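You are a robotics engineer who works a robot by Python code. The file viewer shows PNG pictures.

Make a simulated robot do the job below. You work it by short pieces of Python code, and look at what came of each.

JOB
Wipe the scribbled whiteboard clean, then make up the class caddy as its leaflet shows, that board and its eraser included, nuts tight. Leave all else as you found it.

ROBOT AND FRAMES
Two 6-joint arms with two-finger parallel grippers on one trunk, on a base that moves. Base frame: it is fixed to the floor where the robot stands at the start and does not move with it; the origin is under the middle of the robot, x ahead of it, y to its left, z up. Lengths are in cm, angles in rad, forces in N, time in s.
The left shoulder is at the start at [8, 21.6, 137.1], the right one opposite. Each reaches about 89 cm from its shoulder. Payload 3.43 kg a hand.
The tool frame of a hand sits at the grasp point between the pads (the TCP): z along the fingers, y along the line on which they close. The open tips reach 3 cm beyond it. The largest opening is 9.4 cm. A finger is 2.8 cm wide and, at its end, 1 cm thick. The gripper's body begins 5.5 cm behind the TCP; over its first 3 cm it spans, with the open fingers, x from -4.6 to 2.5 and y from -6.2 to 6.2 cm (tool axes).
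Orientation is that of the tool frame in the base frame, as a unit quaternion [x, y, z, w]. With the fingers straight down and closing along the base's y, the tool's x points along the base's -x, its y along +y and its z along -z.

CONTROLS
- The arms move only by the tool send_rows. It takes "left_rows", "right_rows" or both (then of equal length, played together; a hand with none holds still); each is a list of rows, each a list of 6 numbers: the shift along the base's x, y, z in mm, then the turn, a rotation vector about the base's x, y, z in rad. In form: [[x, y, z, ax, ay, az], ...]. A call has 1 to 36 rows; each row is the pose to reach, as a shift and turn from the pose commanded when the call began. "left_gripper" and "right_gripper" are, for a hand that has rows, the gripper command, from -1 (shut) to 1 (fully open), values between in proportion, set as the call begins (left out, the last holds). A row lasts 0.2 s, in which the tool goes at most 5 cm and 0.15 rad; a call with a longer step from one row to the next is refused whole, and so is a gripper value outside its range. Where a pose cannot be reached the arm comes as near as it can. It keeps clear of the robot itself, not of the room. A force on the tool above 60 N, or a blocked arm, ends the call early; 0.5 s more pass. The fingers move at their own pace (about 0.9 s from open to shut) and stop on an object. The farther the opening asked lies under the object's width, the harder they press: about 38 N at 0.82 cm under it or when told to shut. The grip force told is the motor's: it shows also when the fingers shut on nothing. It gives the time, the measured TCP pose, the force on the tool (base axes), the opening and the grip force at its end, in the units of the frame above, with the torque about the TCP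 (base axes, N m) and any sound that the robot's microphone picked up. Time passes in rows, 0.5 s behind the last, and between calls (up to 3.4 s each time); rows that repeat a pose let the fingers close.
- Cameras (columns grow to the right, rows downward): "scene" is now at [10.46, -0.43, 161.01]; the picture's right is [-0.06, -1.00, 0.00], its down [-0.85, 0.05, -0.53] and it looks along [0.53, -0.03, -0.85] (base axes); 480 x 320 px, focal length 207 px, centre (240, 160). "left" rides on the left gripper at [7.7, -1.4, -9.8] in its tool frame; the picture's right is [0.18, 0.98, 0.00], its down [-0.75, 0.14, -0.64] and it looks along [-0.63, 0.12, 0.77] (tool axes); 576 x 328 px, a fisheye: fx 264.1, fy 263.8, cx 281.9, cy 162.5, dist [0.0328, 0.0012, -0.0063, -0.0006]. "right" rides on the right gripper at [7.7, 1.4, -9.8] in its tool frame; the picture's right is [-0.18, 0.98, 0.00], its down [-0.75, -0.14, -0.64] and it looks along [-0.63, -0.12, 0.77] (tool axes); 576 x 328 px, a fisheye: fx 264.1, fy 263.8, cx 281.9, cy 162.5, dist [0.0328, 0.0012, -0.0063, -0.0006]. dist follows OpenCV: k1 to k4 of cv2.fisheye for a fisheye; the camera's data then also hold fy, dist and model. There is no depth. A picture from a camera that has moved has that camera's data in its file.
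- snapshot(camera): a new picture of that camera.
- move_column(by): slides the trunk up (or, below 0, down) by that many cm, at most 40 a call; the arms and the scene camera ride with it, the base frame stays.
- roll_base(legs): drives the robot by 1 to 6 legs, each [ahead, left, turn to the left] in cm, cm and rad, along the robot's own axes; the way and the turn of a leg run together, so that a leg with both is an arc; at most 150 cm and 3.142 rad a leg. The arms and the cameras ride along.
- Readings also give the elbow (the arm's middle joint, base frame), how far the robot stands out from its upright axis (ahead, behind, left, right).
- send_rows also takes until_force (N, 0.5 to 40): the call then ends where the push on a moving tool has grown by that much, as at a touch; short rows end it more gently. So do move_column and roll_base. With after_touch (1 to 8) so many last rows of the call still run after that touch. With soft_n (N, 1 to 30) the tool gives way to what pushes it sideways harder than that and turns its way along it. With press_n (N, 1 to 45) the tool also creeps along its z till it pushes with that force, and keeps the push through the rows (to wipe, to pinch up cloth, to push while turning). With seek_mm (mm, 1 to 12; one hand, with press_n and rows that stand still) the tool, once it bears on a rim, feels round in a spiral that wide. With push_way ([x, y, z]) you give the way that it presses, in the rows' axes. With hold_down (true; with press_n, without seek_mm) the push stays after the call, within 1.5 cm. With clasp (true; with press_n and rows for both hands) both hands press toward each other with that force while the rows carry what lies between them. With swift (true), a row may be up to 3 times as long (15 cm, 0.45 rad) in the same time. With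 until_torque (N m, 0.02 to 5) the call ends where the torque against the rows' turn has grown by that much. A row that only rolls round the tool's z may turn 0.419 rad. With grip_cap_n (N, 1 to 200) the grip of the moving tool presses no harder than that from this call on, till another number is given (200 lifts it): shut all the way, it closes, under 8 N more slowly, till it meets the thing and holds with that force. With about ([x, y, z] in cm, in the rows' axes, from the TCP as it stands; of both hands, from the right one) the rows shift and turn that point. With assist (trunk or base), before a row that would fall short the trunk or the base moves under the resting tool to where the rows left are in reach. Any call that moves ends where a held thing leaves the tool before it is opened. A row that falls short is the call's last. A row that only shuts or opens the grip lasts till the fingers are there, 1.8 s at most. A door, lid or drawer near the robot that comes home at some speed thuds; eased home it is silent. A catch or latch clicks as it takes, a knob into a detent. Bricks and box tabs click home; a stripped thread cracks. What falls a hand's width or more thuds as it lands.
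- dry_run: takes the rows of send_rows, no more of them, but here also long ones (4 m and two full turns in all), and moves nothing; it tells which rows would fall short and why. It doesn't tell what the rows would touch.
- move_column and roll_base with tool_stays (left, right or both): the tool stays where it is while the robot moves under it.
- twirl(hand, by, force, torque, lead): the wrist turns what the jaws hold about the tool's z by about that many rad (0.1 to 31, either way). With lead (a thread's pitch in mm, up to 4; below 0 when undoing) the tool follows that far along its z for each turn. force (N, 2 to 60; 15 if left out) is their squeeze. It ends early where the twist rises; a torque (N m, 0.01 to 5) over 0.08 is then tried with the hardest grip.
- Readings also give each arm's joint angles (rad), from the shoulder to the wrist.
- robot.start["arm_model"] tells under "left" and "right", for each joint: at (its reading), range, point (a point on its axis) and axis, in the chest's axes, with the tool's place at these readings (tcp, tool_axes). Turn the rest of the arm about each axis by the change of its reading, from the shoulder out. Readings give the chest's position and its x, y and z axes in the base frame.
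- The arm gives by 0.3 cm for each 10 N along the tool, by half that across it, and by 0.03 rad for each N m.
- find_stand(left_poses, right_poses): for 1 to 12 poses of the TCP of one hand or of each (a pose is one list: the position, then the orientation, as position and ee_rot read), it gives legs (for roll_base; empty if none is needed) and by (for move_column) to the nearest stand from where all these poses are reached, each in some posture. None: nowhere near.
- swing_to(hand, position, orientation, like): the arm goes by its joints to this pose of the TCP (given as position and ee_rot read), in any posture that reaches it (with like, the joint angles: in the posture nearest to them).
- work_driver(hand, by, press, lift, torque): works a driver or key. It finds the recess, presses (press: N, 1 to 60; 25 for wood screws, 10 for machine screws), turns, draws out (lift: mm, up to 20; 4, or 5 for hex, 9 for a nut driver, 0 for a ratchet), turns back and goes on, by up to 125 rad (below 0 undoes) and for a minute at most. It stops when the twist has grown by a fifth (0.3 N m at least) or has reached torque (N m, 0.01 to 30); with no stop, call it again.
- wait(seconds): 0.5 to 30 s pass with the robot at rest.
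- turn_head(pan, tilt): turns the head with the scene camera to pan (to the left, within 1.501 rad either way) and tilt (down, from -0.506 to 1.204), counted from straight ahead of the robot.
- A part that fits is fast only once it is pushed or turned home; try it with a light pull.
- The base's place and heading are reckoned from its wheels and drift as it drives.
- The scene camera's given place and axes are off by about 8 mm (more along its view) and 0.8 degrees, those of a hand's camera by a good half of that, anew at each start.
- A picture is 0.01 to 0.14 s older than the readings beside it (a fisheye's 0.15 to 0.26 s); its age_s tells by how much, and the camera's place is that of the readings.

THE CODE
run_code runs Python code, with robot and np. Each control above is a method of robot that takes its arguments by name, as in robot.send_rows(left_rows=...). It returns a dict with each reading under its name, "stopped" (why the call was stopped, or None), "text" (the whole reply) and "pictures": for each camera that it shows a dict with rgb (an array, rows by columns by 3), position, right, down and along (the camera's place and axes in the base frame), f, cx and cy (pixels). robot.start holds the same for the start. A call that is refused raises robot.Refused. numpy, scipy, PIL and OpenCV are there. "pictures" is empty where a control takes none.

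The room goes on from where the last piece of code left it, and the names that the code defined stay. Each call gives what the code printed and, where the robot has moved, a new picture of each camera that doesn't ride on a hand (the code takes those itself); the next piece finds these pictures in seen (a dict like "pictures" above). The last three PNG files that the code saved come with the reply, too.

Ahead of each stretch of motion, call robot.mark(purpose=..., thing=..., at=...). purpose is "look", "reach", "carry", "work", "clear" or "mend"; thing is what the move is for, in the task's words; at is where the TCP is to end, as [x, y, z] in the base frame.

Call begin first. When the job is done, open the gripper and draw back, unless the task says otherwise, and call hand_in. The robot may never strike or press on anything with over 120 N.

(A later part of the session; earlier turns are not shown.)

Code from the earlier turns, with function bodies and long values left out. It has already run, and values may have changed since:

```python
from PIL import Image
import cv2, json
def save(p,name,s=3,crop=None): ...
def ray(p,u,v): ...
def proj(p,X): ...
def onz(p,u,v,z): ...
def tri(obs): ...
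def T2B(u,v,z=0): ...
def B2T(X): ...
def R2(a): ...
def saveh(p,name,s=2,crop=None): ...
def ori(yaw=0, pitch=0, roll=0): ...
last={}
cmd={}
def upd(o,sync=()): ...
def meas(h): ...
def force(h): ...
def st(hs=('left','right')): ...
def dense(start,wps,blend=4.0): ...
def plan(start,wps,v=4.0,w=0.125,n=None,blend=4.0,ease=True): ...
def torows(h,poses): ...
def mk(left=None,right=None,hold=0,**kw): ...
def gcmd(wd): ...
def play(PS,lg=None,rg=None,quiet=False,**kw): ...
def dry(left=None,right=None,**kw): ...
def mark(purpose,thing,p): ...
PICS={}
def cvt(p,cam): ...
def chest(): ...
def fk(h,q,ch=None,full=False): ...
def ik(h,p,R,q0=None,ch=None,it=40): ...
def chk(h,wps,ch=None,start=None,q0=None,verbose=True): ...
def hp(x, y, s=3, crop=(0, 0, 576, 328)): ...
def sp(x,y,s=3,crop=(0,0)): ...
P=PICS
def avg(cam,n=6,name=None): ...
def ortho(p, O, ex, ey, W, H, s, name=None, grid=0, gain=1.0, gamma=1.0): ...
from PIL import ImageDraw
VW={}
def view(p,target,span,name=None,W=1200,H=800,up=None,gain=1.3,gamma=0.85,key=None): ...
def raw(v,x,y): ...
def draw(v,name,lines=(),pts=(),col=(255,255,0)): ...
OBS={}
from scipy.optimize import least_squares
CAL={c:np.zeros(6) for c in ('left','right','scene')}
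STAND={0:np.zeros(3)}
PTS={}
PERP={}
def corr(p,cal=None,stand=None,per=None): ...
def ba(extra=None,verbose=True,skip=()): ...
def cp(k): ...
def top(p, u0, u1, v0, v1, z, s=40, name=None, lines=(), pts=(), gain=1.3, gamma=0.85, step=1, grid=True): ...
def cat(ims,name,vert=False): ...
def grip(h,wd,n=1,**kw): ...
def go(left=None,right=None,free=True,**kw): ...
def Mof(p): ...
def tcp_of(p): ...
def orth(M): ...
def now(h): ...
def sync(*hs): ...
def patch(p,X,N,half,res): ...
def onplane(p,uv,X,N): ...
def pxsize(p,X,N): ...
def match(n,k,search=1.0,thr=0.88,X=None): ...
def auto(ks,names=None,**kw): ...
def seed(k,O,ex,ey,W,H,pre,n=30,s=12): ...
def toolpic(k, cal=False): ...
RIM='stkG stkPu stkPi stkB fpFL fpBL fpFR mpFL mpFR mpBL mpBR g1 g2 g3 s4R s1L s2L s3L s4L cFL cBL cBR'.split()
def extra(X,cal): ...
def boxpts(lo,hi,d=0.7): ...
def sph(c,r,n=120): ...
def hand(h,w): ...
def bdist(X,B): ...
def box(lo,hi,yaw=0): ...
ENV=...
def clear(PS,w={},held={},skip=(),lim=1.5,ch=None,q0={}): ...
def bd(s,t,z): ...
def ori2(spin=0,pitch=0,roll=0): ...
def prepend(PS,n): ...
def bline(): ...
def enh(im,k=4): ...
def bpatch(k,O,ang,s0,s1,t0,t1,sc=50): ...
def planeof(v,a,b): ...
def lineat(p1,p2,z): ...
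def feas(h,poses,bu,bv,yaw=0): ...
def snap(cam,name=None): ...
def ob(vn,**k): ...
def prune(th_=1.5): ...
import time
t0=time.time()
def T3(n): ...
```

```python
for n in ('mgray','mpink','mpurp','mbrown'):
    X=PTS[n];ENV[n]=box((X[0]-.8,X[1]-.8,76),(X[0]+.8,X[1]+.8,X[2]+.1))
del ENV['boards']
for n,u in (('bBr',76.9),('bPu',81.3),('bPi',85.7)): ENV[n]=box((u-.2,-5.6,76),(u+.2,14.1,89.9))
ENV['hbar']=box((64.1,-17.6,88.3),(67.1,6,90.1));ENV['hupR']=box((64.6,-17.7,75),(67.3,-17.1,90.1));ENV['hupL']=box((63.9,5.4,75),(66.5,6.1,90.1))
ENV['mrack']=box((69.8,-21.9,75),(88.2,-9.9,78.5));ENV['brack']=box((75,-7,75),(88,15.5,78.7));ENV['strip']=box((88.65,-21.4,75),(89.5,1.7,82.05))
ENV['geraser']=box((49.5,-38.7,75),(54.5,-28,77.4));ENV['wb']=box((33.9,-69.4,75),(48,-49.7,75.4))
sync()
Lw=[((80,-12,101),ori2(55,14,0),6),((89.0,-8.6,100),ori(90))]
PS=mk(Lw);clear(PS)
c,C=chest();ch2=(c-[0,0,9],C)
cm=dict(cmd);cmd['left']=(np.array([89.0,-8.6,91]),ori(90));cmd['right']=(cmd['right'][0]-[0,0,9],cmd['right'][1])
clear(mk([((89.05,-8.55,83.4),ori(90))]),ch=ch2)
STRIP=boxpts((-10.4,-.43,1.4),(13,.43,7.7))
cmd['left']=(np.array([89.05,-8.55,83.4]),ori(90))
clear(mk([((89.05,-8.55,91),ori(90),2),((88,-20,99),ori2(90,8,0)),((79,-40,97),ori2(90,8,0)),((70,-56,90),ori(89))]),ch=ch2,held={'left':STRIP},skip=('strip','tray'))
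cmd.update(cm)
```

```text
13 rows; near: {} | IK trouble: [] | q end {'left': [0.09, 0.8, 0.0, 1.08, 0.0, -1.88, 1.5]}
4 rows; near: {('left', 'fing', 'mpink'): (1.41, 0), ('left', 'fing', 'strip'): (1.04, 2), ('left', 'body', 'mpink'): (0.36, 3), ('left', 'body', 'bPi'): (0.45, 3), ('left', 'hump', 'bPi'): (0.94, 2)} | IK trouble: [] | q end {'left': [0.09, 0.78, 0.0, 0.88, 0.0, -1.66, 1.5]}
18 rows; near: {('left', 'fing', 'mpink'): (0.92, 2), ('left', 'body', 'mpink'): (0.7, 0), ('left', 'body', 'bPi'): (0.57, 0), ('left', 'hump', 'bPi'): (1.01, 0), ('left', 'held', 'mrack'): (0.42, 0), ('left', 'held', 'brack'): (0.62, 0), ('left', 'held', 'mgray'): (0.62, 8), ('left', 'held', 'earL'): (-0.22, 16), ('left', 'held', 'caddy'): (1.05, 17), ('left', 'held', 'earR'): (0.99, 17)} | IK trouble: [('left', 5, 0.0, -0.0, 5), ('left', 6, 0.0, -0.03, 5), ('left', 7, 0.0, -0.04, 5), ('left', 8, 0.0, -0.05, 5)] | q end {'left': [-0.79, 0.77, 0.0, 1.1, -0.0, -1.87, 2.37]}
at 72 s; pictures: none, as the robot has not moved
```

```python
mark('reach','black strip (step 2)',(89.05,-8.55,83.4))
play(PS)
pl=avg('left',3,'L18')
o=robot.move_column(by=-9.0);upd(o);sync();st()
pl=avg('left',4,'L19');pr=avg('right',4,'R19');ps=avg('scene',3,'S19')
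print(cmd['left'][0],cmd['left'][1].as_matrix())
saveh(pl,'l.png',2);saveh(P['L18'],'a.png',2);saveh(pr,'r.png',2)
```

```text
left p [ 88.97  -8.58 100.11] z [-0.002 -0.001 -1.   ] y [-1.    -0.003  0.002] F [ 0.1  0.2 -0.3] Tq [-0.02 -0.03  0.03] w 3.0 gf 0.0 q [ 0.09  0.8   0.    1.08 -0.   -1.88  1.5 ]
t 75.7 stopped None chest [ 20.8 -34.3 137.2] ["left joints allow a turn about the tool's z of: [4.363, -1.396]"]
left p [88.89 -8.72 91.16] z [-0.002 -0.001 -1.   ] y [-1.    -0.003  0.002] F [ 0.1 -0.3 -0.1] Tq [ 0.01  0.02 -0.03] w 3.0 gf 0.0 q [ 0.09  0.8   0.    1.09 -0.   -1.88  1.5 ]
right p [ 57.04 -57.9   88.06] z [ 0.535 -0.001 -0.845] y [-0.003  1.    -0.004] F [0.3 0.3 0. ] Tq [-0.01  0.    0.  ] w 7.15 gf 0.2 q [ 0.09 -0.44  0.    2.5   0.06 -1.5  -0.1 ]
t 77.3 stopped None chest [ 20.7 -34.4 128.1] []
[89.008 -8.652 91.145] [[ 0.004 -1.    -0.002]
 [-1.    -0.004  0.002]
 [-0.002  0.002 -1.   ]]
at 77 s; pictures: scene, l.png, a.png, r.png
```

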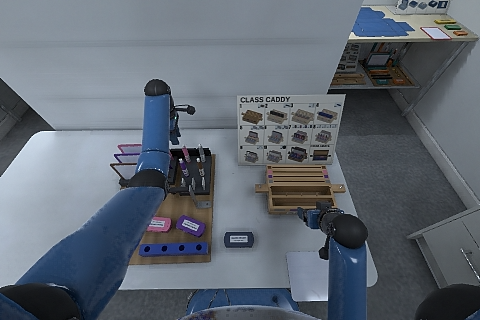

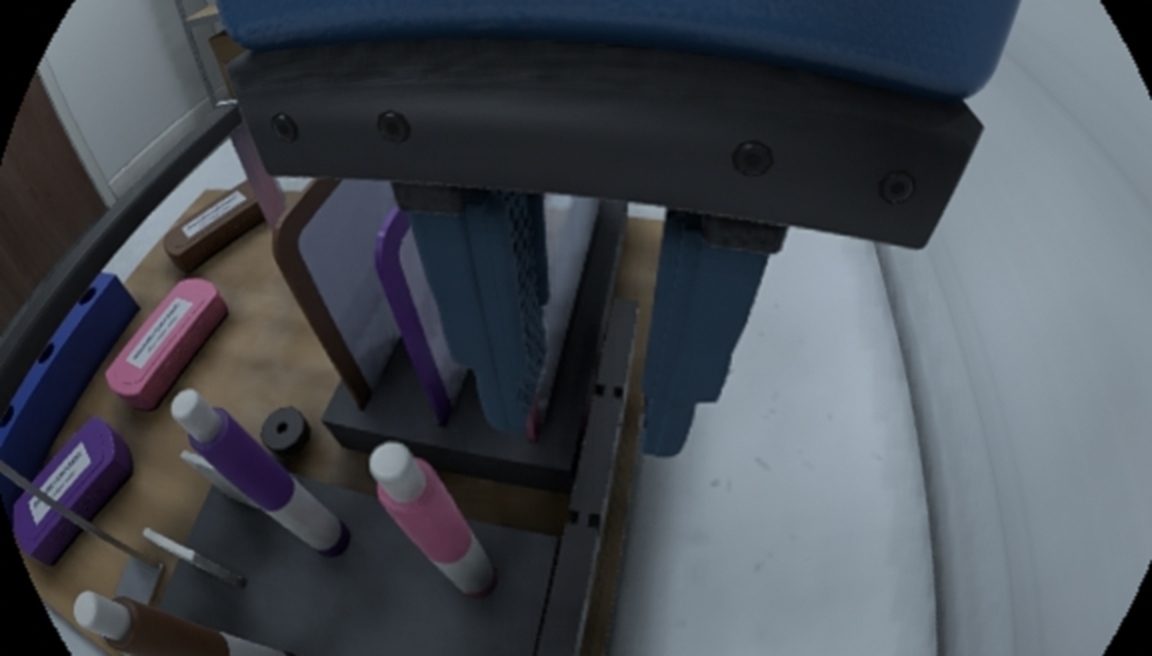

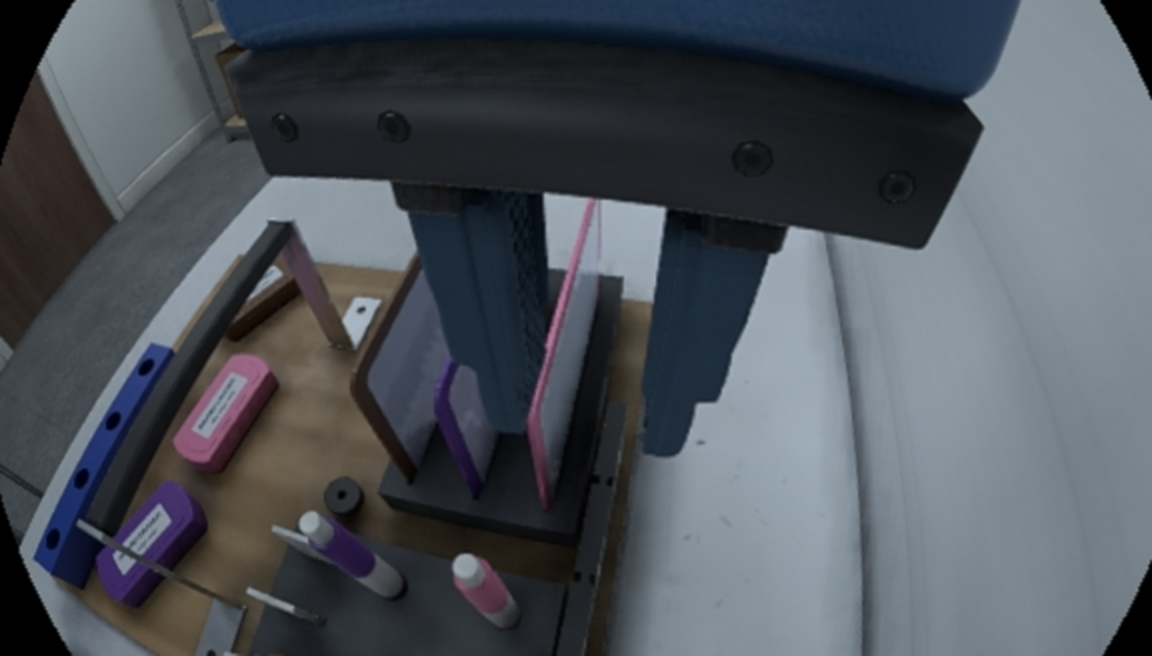

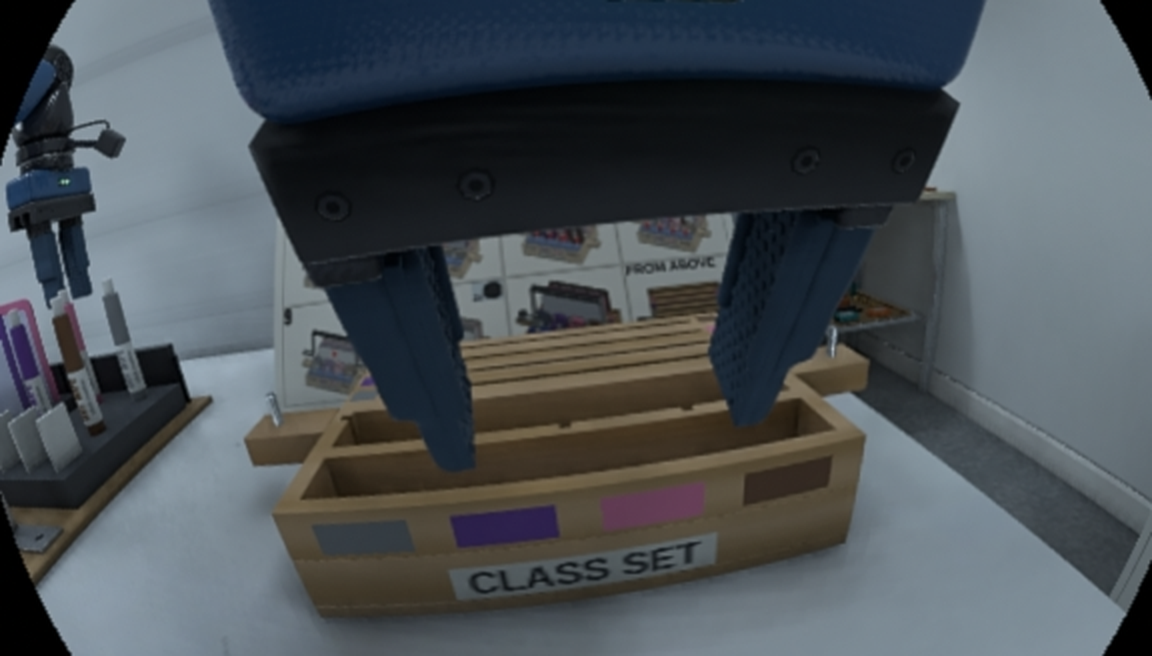

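```python
cat([top(cp(k),86.5,91.5,-23,4,82.0,60,gain=2.5) for k in ('L18','L19')],'a',True)
cat([top(cp(k),74,88,-22,-3,89.7,45,gain=1.8,pts=[PTS[n] for n in ('mpink','mpurp','mbrown','mgray')]) for k in ('L18','L19')],'b')
```

```text
at 77 s; pictures: a.png, b.png
```

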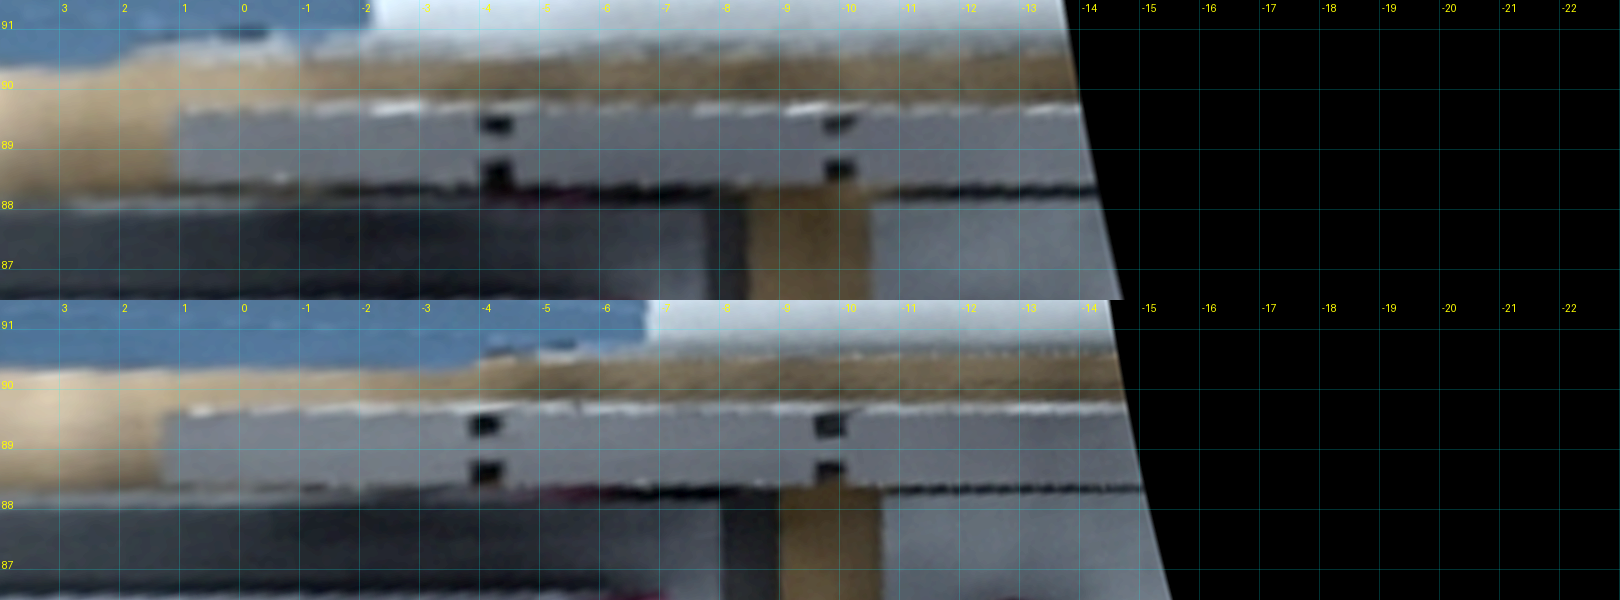

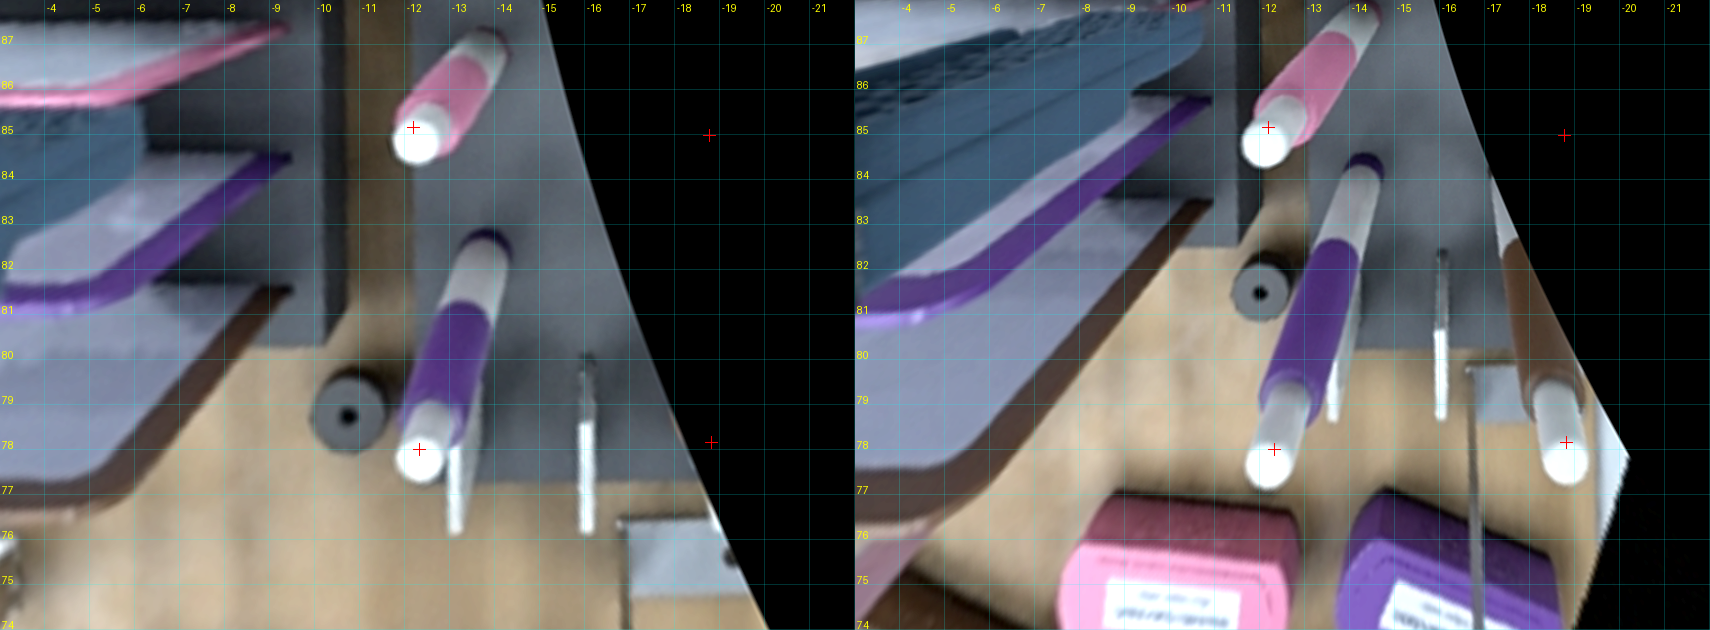

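```python
go([((89.0,-8.62,88),ori(90)),((89.0,-8.62,83.55),ori(90))],v=1.5,until_force=4)
if not last['stopped']:
    pl=avg('left',2,'L20')
    grip('left',0)
    pl=avg('left',3,'L21');print(now('left'))
    saveh(pl,'l.png',2)
    cat([top(cp(k),86.5,91.5,-18,4,82.15,60,gain=2.5) for k in ('L20','L21')],'a',True)
```

```text
left p [88.93 -8.66 83.46] z [ 0.001  0.003 -1.   ] y [-1.     0.003 -0.001] F [ 0.2  0.4 -0.5] Tq [0.04 0.01 0.01] w 3.0 gf 0.0 q [ 0.09  0.77  0.    0.9  -0.   -1.66  1.5 ]
t 80.8 stopped None chest [ 20.7 -34.4 128.1] ["left joints allow a turn about the tool's z of: [4.363, -1.396]"]
left p [88.94 -8.66 83.41] z [ 0.001  0.003 -1.   ] y [-1.     0.003 -0.001] F [ 0.8 -0.8  0.4] Tq [-0.02 -0.03  0.02] w 1.1 gf 37.8 q [ 0.09  0.77  0.    0.9  -0.   -1.66  1.5 ]
t 81.5 stopped None chest [ 20.7 -34.4 128.1] ['left_mean force: [0.03, -0.22, 0.18]', 'right_mean force: [0.35, -0.06, 0.17]', "left joints allow a turn about the tool's z of: [4.363, -1.396]"]
(array([88.847, -8.679, 83.538]), Rotation.from_matrix(array([[-0.004, -1.   ,  0.   ],
                            [-1.   ,  0.004,  0.001],
                            [-0.001, -0.   , -1.   ]])))
at 82 s; pictures: scene, l.png, a.png
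```

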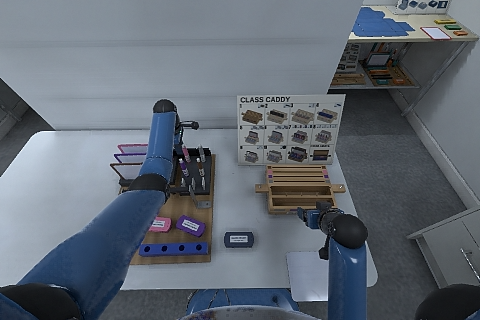

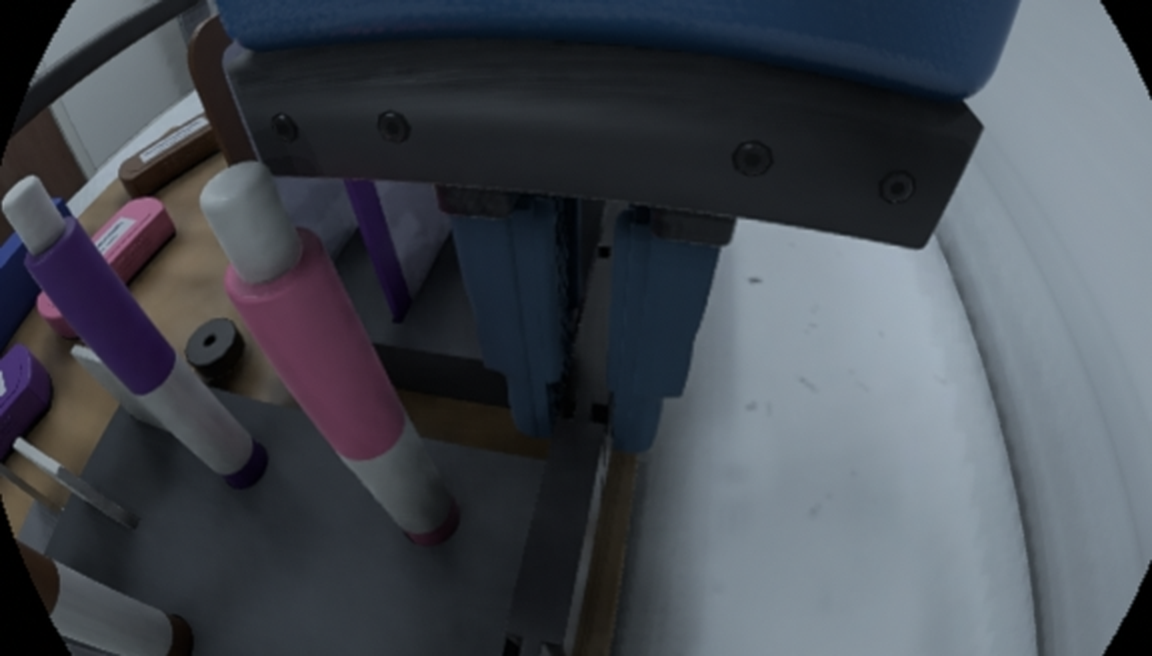

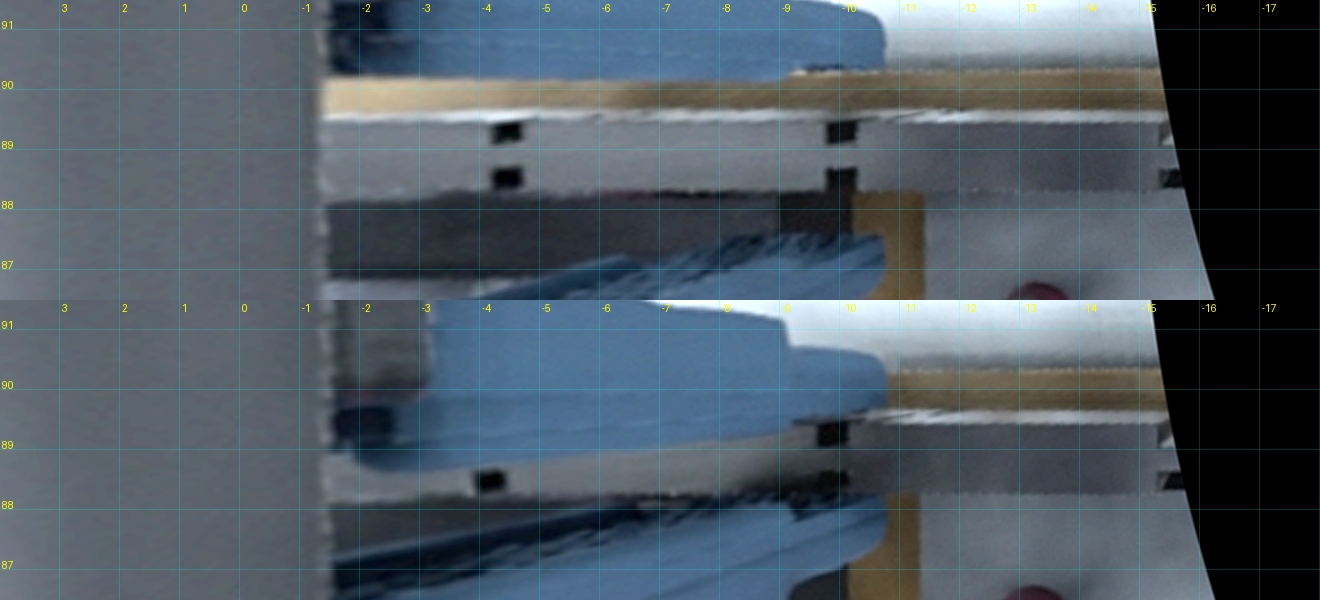

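```python
print({n:PTS[n].round(2).tolist() for n in RIM+['sgL','sgR','fpBR','studL'] if n in PTS})
a=PTS['mpFR']-PTS['mpFL'];print(np.degrees(np.arctan2(a[0],-a[1])),np.degrees(np.arctan2(*((PTS['g3']-PTS['g1'])[:2]*[1,-1]))))
CAD=dict(o=np.array([66.35,-57.35,81.25]),a=np.radians(-1.4))
def cd(x,y,z=0):
    # caddy frame: x to the back from the middle wall's groove line, y to the left, z from the rim
    a=CAD['a'];return CAD['o']+np.array([x*np.cos(a)-y*np.sin(a),x*np.sin(a)+y*np.cos(a),z])
def ctop(p,x0,x1,y0,y1,z=0,s=45,lines=(),gain=1.5,grid=True,pts=()):
    O=cd(x1,y1,z);im=Image.fromarray(ortho(p,O,cd(0,-1)-cd(0,0),cd(-1,0)-cd(0,0),y1-y0,x1-x0,s,gain=gain,gamma=.85));dr=ImageDraw.Draw(im,'RGBA')
    f=lambda X:((y1-X[1])*s-0.5,(x1-X[0])*s-0.5)
    for u in np.arange(np.ceil(x0),x1):
        y=f((u,0))[1];dr.line([(0,y),(im.width if grid else 10,y)],fill=(0,255,255,60 if grid else 255));dr.text((2,y-10),'%g'%u,fill=(255,255,0))
    for v in np.arange(np.ceil(y0),y1):
        x=f((0,v))[0];dr.line([(x,0),(x,im.height if grid else 10)],fill=(0,255,255,60 if grid else 255));dr.text((x+2,2),'%g'%v,fill=(255,255,0))
    for L in lines: dr.line([f(X) for X in L],fill=(255,0,0,190))
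    for X in pts:
        x,y=f(X);dr.line([(x-6,y),(x+6,y)],fill=(255,0,0));dr.line([(x,y-6),(x,y+6)],fill=(255,0,0))
    return im
ctop(cp('R17'),-6,15.5,-18,18,s=50).save('a.png');ctop(cp('R2'),-6,15.5,-18,18,s=50).save('b.png')
```

```text
{'stkG': [72.79, -46.44, 81.25], 'stkPu': [75.0, -46.47, 81.23], 'stkPi': [77.17, -46.49, 81.24], 'stkB': [79.39, -46.57, 81.23], 'fpFL': [62.64, -46.19, 81.21], 'fpBL': [65.83, -46.13, 81.24], 'fpFR': [61.98, -68.33, 81.24], 'mpFL': [66.84, -46.17, 81.25], 'mpFR': [66.25, -68.33, 81.24], 'mpBL': [70.65, -46.31, 81.23], 'mpBR': [70.12, -68.54, 81.21], 'g1': [66.49, -51.61, 81.23], 'g2': [66.24, -57.34, 81.19], 'g3': [66.17, -62.95, 81.24], 's4R': [78.81, -67.49, 81.22], 's1L': [72.75, -47.65, 81.23], 's2L': [74.9, -47.62, 81.24], 's3L': [77.06, -47.65, 81.23], 's4L': [79.22, -47.7, 81.24], 'cFL': [61.8, -45.15, 81.23], 'cBL': [80.62, -45.43, 81.23], 'cBR': [79.97, -69.76, 81.23], 'sgL': [70.12, -45.93, 81.18], 'sgR': [69.46, -68.67, 81.22], 'fpBR': [65.31, -68.43, 81.15], 'studL': [70.23, -41.85, 82.94]}
-1.5342594026018581 -1.6375119619276681
at 82 s; pictures: a.png, b.png
```

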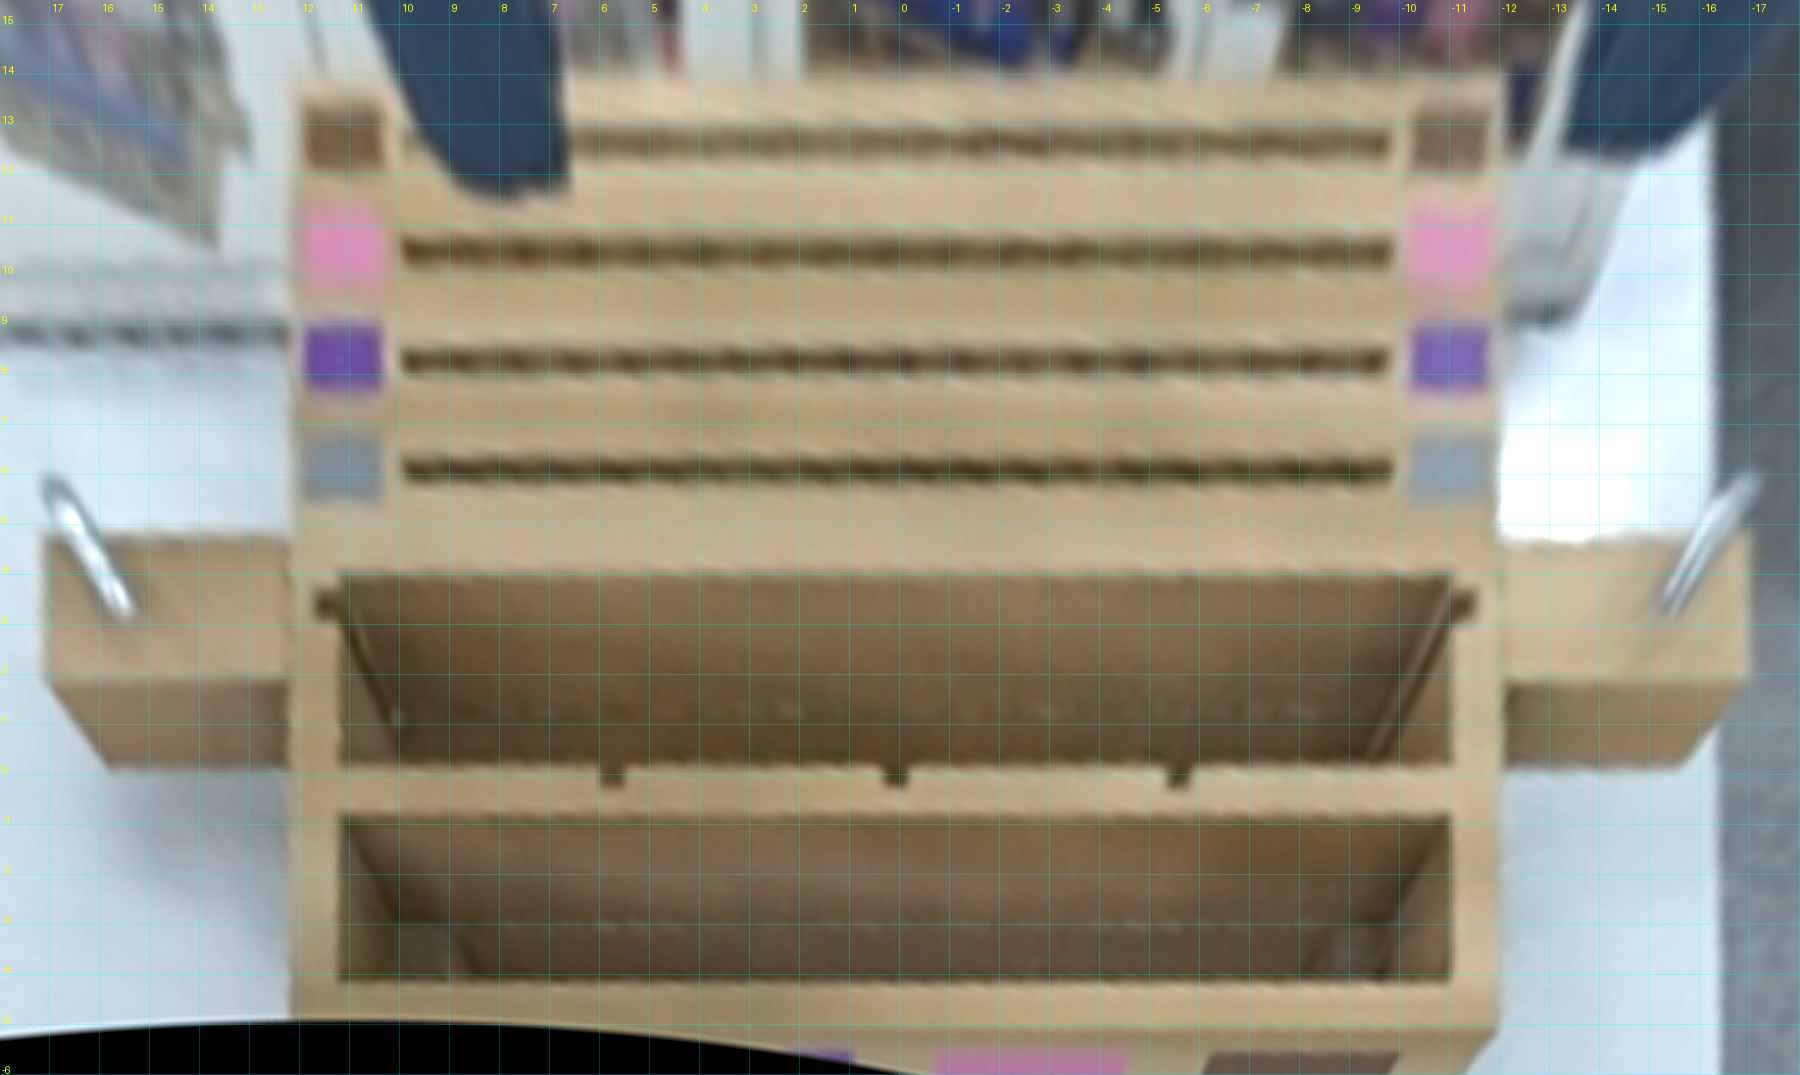

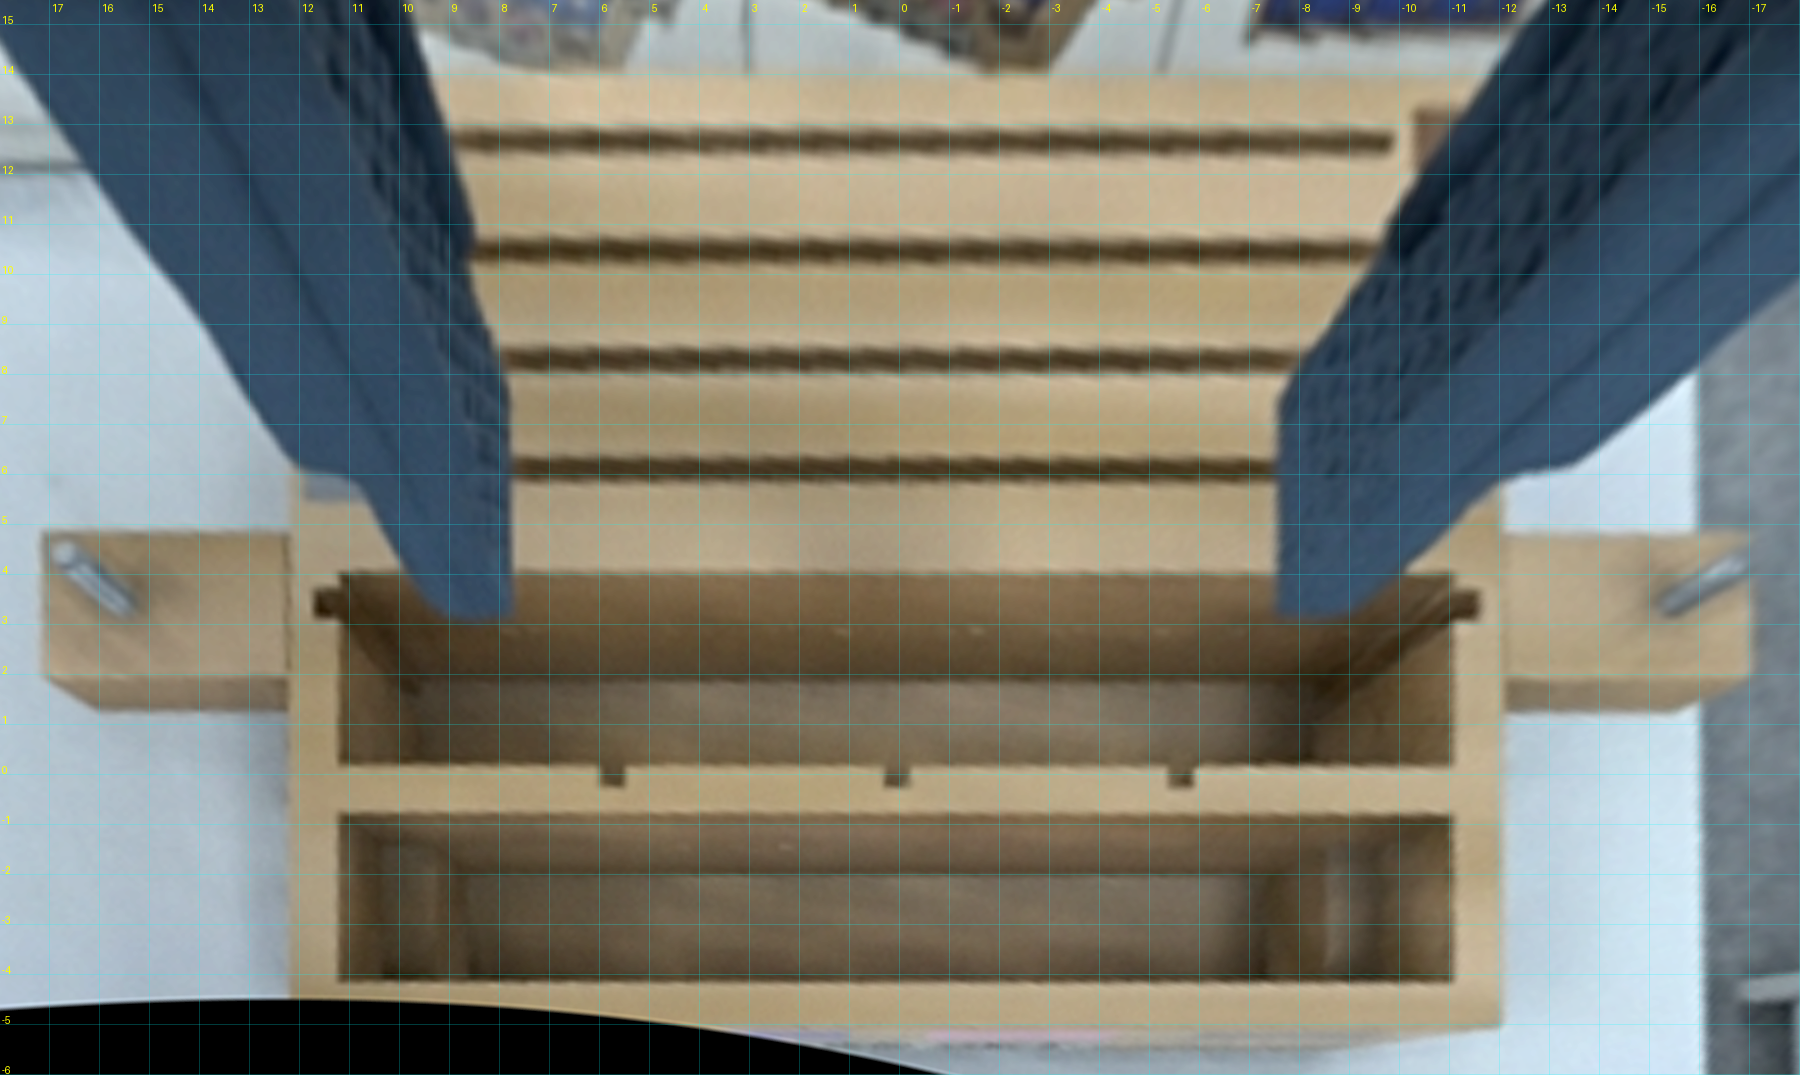

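```python
CAD['o']=cd(0,0.07)
SL=[6.1,8.28,10.46,12.63]
def rect(x0,x1,y0,y1): return [(x0,y0),(x1,y0),(x1,y1),(x0,y1),(x0,y0)]
CL=[rect(-4.15,-0.83,-11.15,11.15),rect(0.17,4.03,-11.15,11.15),rect(-5.1,14,-12.15,12.15)]+[rect(x-.24,x+.24,-9.92,9.92) for x in SL]+[rect(-.25,.17,y-.26,y+.26) for y in (-5.68,0,5.68)]+[rect(3.12,3.68,s*11.15,s*11.65) for s in (1,-1)]
# edge samples: point, normal towards the dark side, group
def E(p0,p1,n,g,d=0.5):
    k=max(1,int(np.linalg.norm(np.subtract(p1,p0))/d));return [(np.array(p0)+(np.array(p1)-p0)*(i+.5)/k,np.array(n,float),g) for i in range(k)]
EDG=E((-4.15,-10.8),(-4.15,10.8),(1,0),'fp')+E((-.83,-10.8),(-.83,10.8),(-1,0),'fp')+E((4.03,-10.8),(4.03,10.8),(-1,0),'mb')
for a,b in ((-10.8,-6.2),(-5.1,-.6),(.6,5.1),(6.2,10.8)): EDG+=E((.17,a),(.17,b),(1,0),'mp')
for s in (1,-1):
    EDG+=E((-3.9,s*11.15),(-1.1,s*11.15),(0,-s),'fp',.25)+E((.4,s*11.15),(2.7,s*11.15),(0,-s),'mp',.25)
    for i,x in enumerate(SL): EDG+=E((x+s*.24,-9.6),(x+s*.24,9.6),(-s,0),'s%d'%i,.8)+E((x-.05,s*9.92),(x+.05,s*9.92),(0,-s),'s%d'%i,.045)
    for y in (-5.68,0,5.68): EDG+=E((-.14,y+s*.26),(.08,y+s*.26),(0,-s),'g',.07)
def cadfit(ks,skip=(),rng=0.3,setp=False,mask=None):
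    ks=[ks] if isinstance(ks,str) else ks;o0=dict(CAD)
    for it in range(3):
        A=[];b=[];w=[];t=np.linspace(-1,1,25)*(rng if it==0 else .2)
        for k in ks:
            p=cp(k);im=p['rgb'].astype(np.float32);H,W=im.shape[:2]
            for x,n,g in EDG:
                if g in skip or (mask and mask(x)): continue
                X=np.array([cd(*(x+n*a)) for a in (t[0],t[-1])]);X=X[0]+np.linspace(0,1,25)[:,None]*(X[1]-X[0]);uv=proj(p,X).astype(np.float32)
                if uv.min()<3 or uv[:,0].max()>W-4 or uv[:,1].max()>H-4: continue
                c=cv2.remap(im,uv[None,:,0],uv[None,:,1],cv2.INTER_CUBIC)[0];a_=c[:4].mean(0);z_=c[-4:].mean(0)
                if not(a_[0]>a_[2]*1.15 and a_[0]>a_[1]*1.04 and z_[0]>z_[2]*1.15 and a_[0]>z_[0]*1.15): continue
                gr=-np.diff(c[:,0]);j=gr.argmax()
                if j<2 or j>21: continue
                m=np.clip(gr-0.4*gr[j],0,None)*(np.abs(np.arange(24)-j)<6);d=(m*(t[1:]+t[:-1])/2).sum()/m.sum()
                res=np.linalg.norm(uv[-1]-uv[0])/(t[-1]-t[0]);A.append([n[0],n[1],-n[0]*x[1]+n[1]*x[0]]);b.append(d);w.append(min(res,12)/12)
        A=np.array(A);b=np.array(b);w0=np.array(w);w=w0.copy()
        if len(b)<8: print('too few edges');CAD.update(o0);return
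        for _ in range(8):
            s=np.linalg.solve((A*w[:,None]).T@A+np.diag([.02,.02,1]),(A*w[:,None]).T@b);r=b-A@s;w=w0/(1+(r/.04)**2)
        CAD['o']=cd(s[0],s[1]);CAD['a']=CAD['a']+s[2]
    out=dict(CAD);print(ks,'caddy',CAD['o'].round(2),'deg',round(np.degrees(CAD['a']),2),'n',len(b),'ny',int((A[:,1]!=0).sum()),'res',np.median(np.abs(r)).round(3))
    if not setp: CAD.update(o0)
    return out
for k in ('R2','R16','R17','R19','R5','R8','S17','S19'): cadfit(k)
sync()
STRIP=boxpts((1.27-11.55,-.6,1.3),(1.27+11.55,.6,7.5))
p0=cmd['left'][0]
for pit in (12,20):
  Lw=[(p0+[0,0,8.5],ori(90),2),((88.5,-12,99.5),ori2(90,pit,0)),((81,-36,99),ori2(90,pit,0),8),(cd(3.4,1.27,9.6),ori(88.6))]
  PS=mk(Lw);clear(PS,held={'left':STRIP},skip=('strip','tray','mrack','brack'))
```

```text
['R2'] caddy [ 66.37 -57.28  81.25] deg -1.5 n 375 ny 60 res 0.019
['R16'] caddy [ 66.32 -57.26  81.25] deg -1.44 n 341 ny 61 res 0.058
['R17'] caddy [ 66.35 -57.26  81.25] deg -1.44 n 413 ny 74 res 0.029
['R19'] caddy [ 65.89 -57.4   81.25] deg -1.84 n 195 ny 29 res 0.034
['R5'] caddy [ 66.34 -57.27  81.25] deg -1.42 n 176 ny 39 res 0.018
['R8'] caddy [ 66.32 -57.31  81.25] deg -1.51 n 246 ny 39 res 0.02
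['S17'] caddy [ 66.37 -57.24  81.25] deg -1.53 n 345 ny 56 res 0.06
['S19'] caddy [ 66.24 -57.19  81.25] deg -1.43 n 400 ny 72 res 0.053
19 rows; near: {('left', 'body', 'mpink'): (0.75, 0), ('left', 'body', 'bPi'): (0.74, 0), ('left', 'hump', 'bPi'): (0.89, 0), ('left', 'held', 'earL'): (0.7, 18), ('left', 'held', 'earR'): (1.13, 18)} | IK trouble: [('left', 5, 0.0, -0.0, 5), ('left', 6, 0.0, -0.02, 5), ('left', 7, 0.0, -0.04, 5), ('left', 8, 0.0, -0.05, 5)] | q end {'left': [-0.79, 0.77, 0.0, 1.12, -0.0, -1.89, 2.36]}
20 rows; near: {('left', 'body', 'mpink'): (0.74, 0), ('left', 'body', 'bPi'): (0.74, 0), ('left', 'hump', 'bPi'): (0.89, 0), ('left', 'held', 'earL'): (0.7, 19), ('left', 'held', 'earR'): (1.13, 19)} | IK trouble: [] | q end {'left': [-0.79, 0.77, 0.0, 1.12, -0.0, -1.89, 2.36]}
at 82 s; pictures: none, as the robot has not moved
```

```python
def resect(k,sig=(.15,.003),verbose=True,store=True,names=None):
    ns=[n for n in (names or OBS) if k in OBS[n] and n in PTS and len(OBS[n])>=3]
    X=np.array([PTS[n] for n in ns]);uv=np.array([OBS[n][k] for n in ns])
    f=lambda x:np.r_[(proj(corr(P[k],per=x),X)-uv).ravel()/0.35,x[:3]/sig[0],x[3:]/sig[1]]
    x=least_squares(f,np.zeros(6),loss='soft_l1',x_scale='jac').x;M=Mof(corr(P[k]))
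    if store: PERP[k]=x
    if verbose: print(k,len(ns),'dpos',(M@x[:3]).round(2),'drot',(M@x[3:]).round(4),'rms',np.sqrt((f(x)[:-6]**2).mean()).round(2))
    return M@x[:3],M@x[3:]
auto(['R19','S19','L18','L19','L20','L21'])
for k in ('R17','S17','L17','R19','S19','L18','L19'): resect(k,store=k in('R19','S19'))
cadfit('R19');cadfit('S19');cadfit(['R2','R17','R5','R8'],setp=True)
```

```text
R19 34; S19 75; L18 10; L19 7; L20 3; L21 3; 
R17 70 dpos [-0.01 -0.02  0.05] drot [ 0.    -0.003 -0.   ] rms 0.67
S17 69 dpos [ 0.03 -0.01 -0.  ] drot [ 0. -0. -0.] rms 0.39
L17 43 dpos [0.01 0.07 0.08] drot [-0.001 -0.001 -0.001] rms 0.71
R19 34 dpos [ 0.17 -0.03  0.14] drot [-0.002  0.     0.003] rms 0.64
S19 75 dpos [ 0.06 -0.04 -0.01] drot [ 0. -0. -0.] rms 0.48
L18 10 dpos [ 0.04  0.04 -0.06] drot [ 0.003 -0.001  0.002] rms 0.88
L19 7 dpos [ 0.02  0.02 -0.09] drot [ 0.002 -0.001  0.001] rms 1.26
['R19'] caddy [ 66.32 -57.27  81.25] deg -1.51 n 291 ny 47 res 0.039
['S19'] caddy [ 66.34 -57.23  81.25] deg -1.54 n 405 ny 72 res 0.045
['R2', 'R17', 'R5', 'R8'] caddy [ 66.35 -57.28  81.25] deg -1.44 n 1211 ny 210 res 0.025
at 82 s; pictures: none, as the robot has not moved
```

```python
cy=np.degrees(CAD['a'])
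Lw=[(p0+[0,0,8.5],ori(90),2),((88.5,-12,99.5),ori2(90,20,0)),((81,-36,99),ori2(90,19,0),8),(cd(3.6,3,11.6),ori2(89,2,0),1.5),(cd(3.4,1.27,8.6),ori(90+cy))]
PS=mk(Lw,v=3.3,w=0.1);clear(PS,held={'left':STRIP},skip=('strip','tray','mrack','brack'))
mark('carry','black strip into the caddy (step 2)',cd(3.4,1.27,3))
play(PS)
pl=avg('left',4,'L22');pr=avg('right',4,'R22');ps=avg('scene',3,'S22')
saveh(pl,'l.png',2);saveh(pr,'r.png',3)
```

```text
24 rows; near: {('left', 'body', 'mpink'): (0.54, 0), ('left', 'body', 'bPi'): (0.63, 0), ('left', 'hump', 'bPi'): (0.8, 0), ('left', 'held', 'earL'): (0.31, 22), ('left', 'held', 'caddy'): (1.1, 23), ('left', 'held', 'earR'): (1.08, 23)} | IK trouble: [('left', 16, 0.0, 0.01, 5), ('left', 17, 0.0, -0.0, 5), ('left', 18, 0.0, -0.0, 5), ('left', 19, 0.0, 0.01, 5)] | q end {'left': [-0.79, 0.77, 0.0, 1.1, -0.0, -1.87, 2.36]}
left p [ 69.69 -56.11  89.63] z [ 0.001 -0.004 -1.   ] y [-1.     0.025 -0.002] F [ 0.2  0.4 -0.9] Tq [0.04 0.03 0.03] w 1.09 gf 38.2 q [-0.8   0.76  0.    1.12  0.   -1.87  2.36]
t 86.8 stopped None chest [ 20.7 -34.4 128.1] ["left joints allow a turn about the tool's z of: [5.236, -0.524]"]
at 87 s; pictures: scene, l.png, r.png
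```

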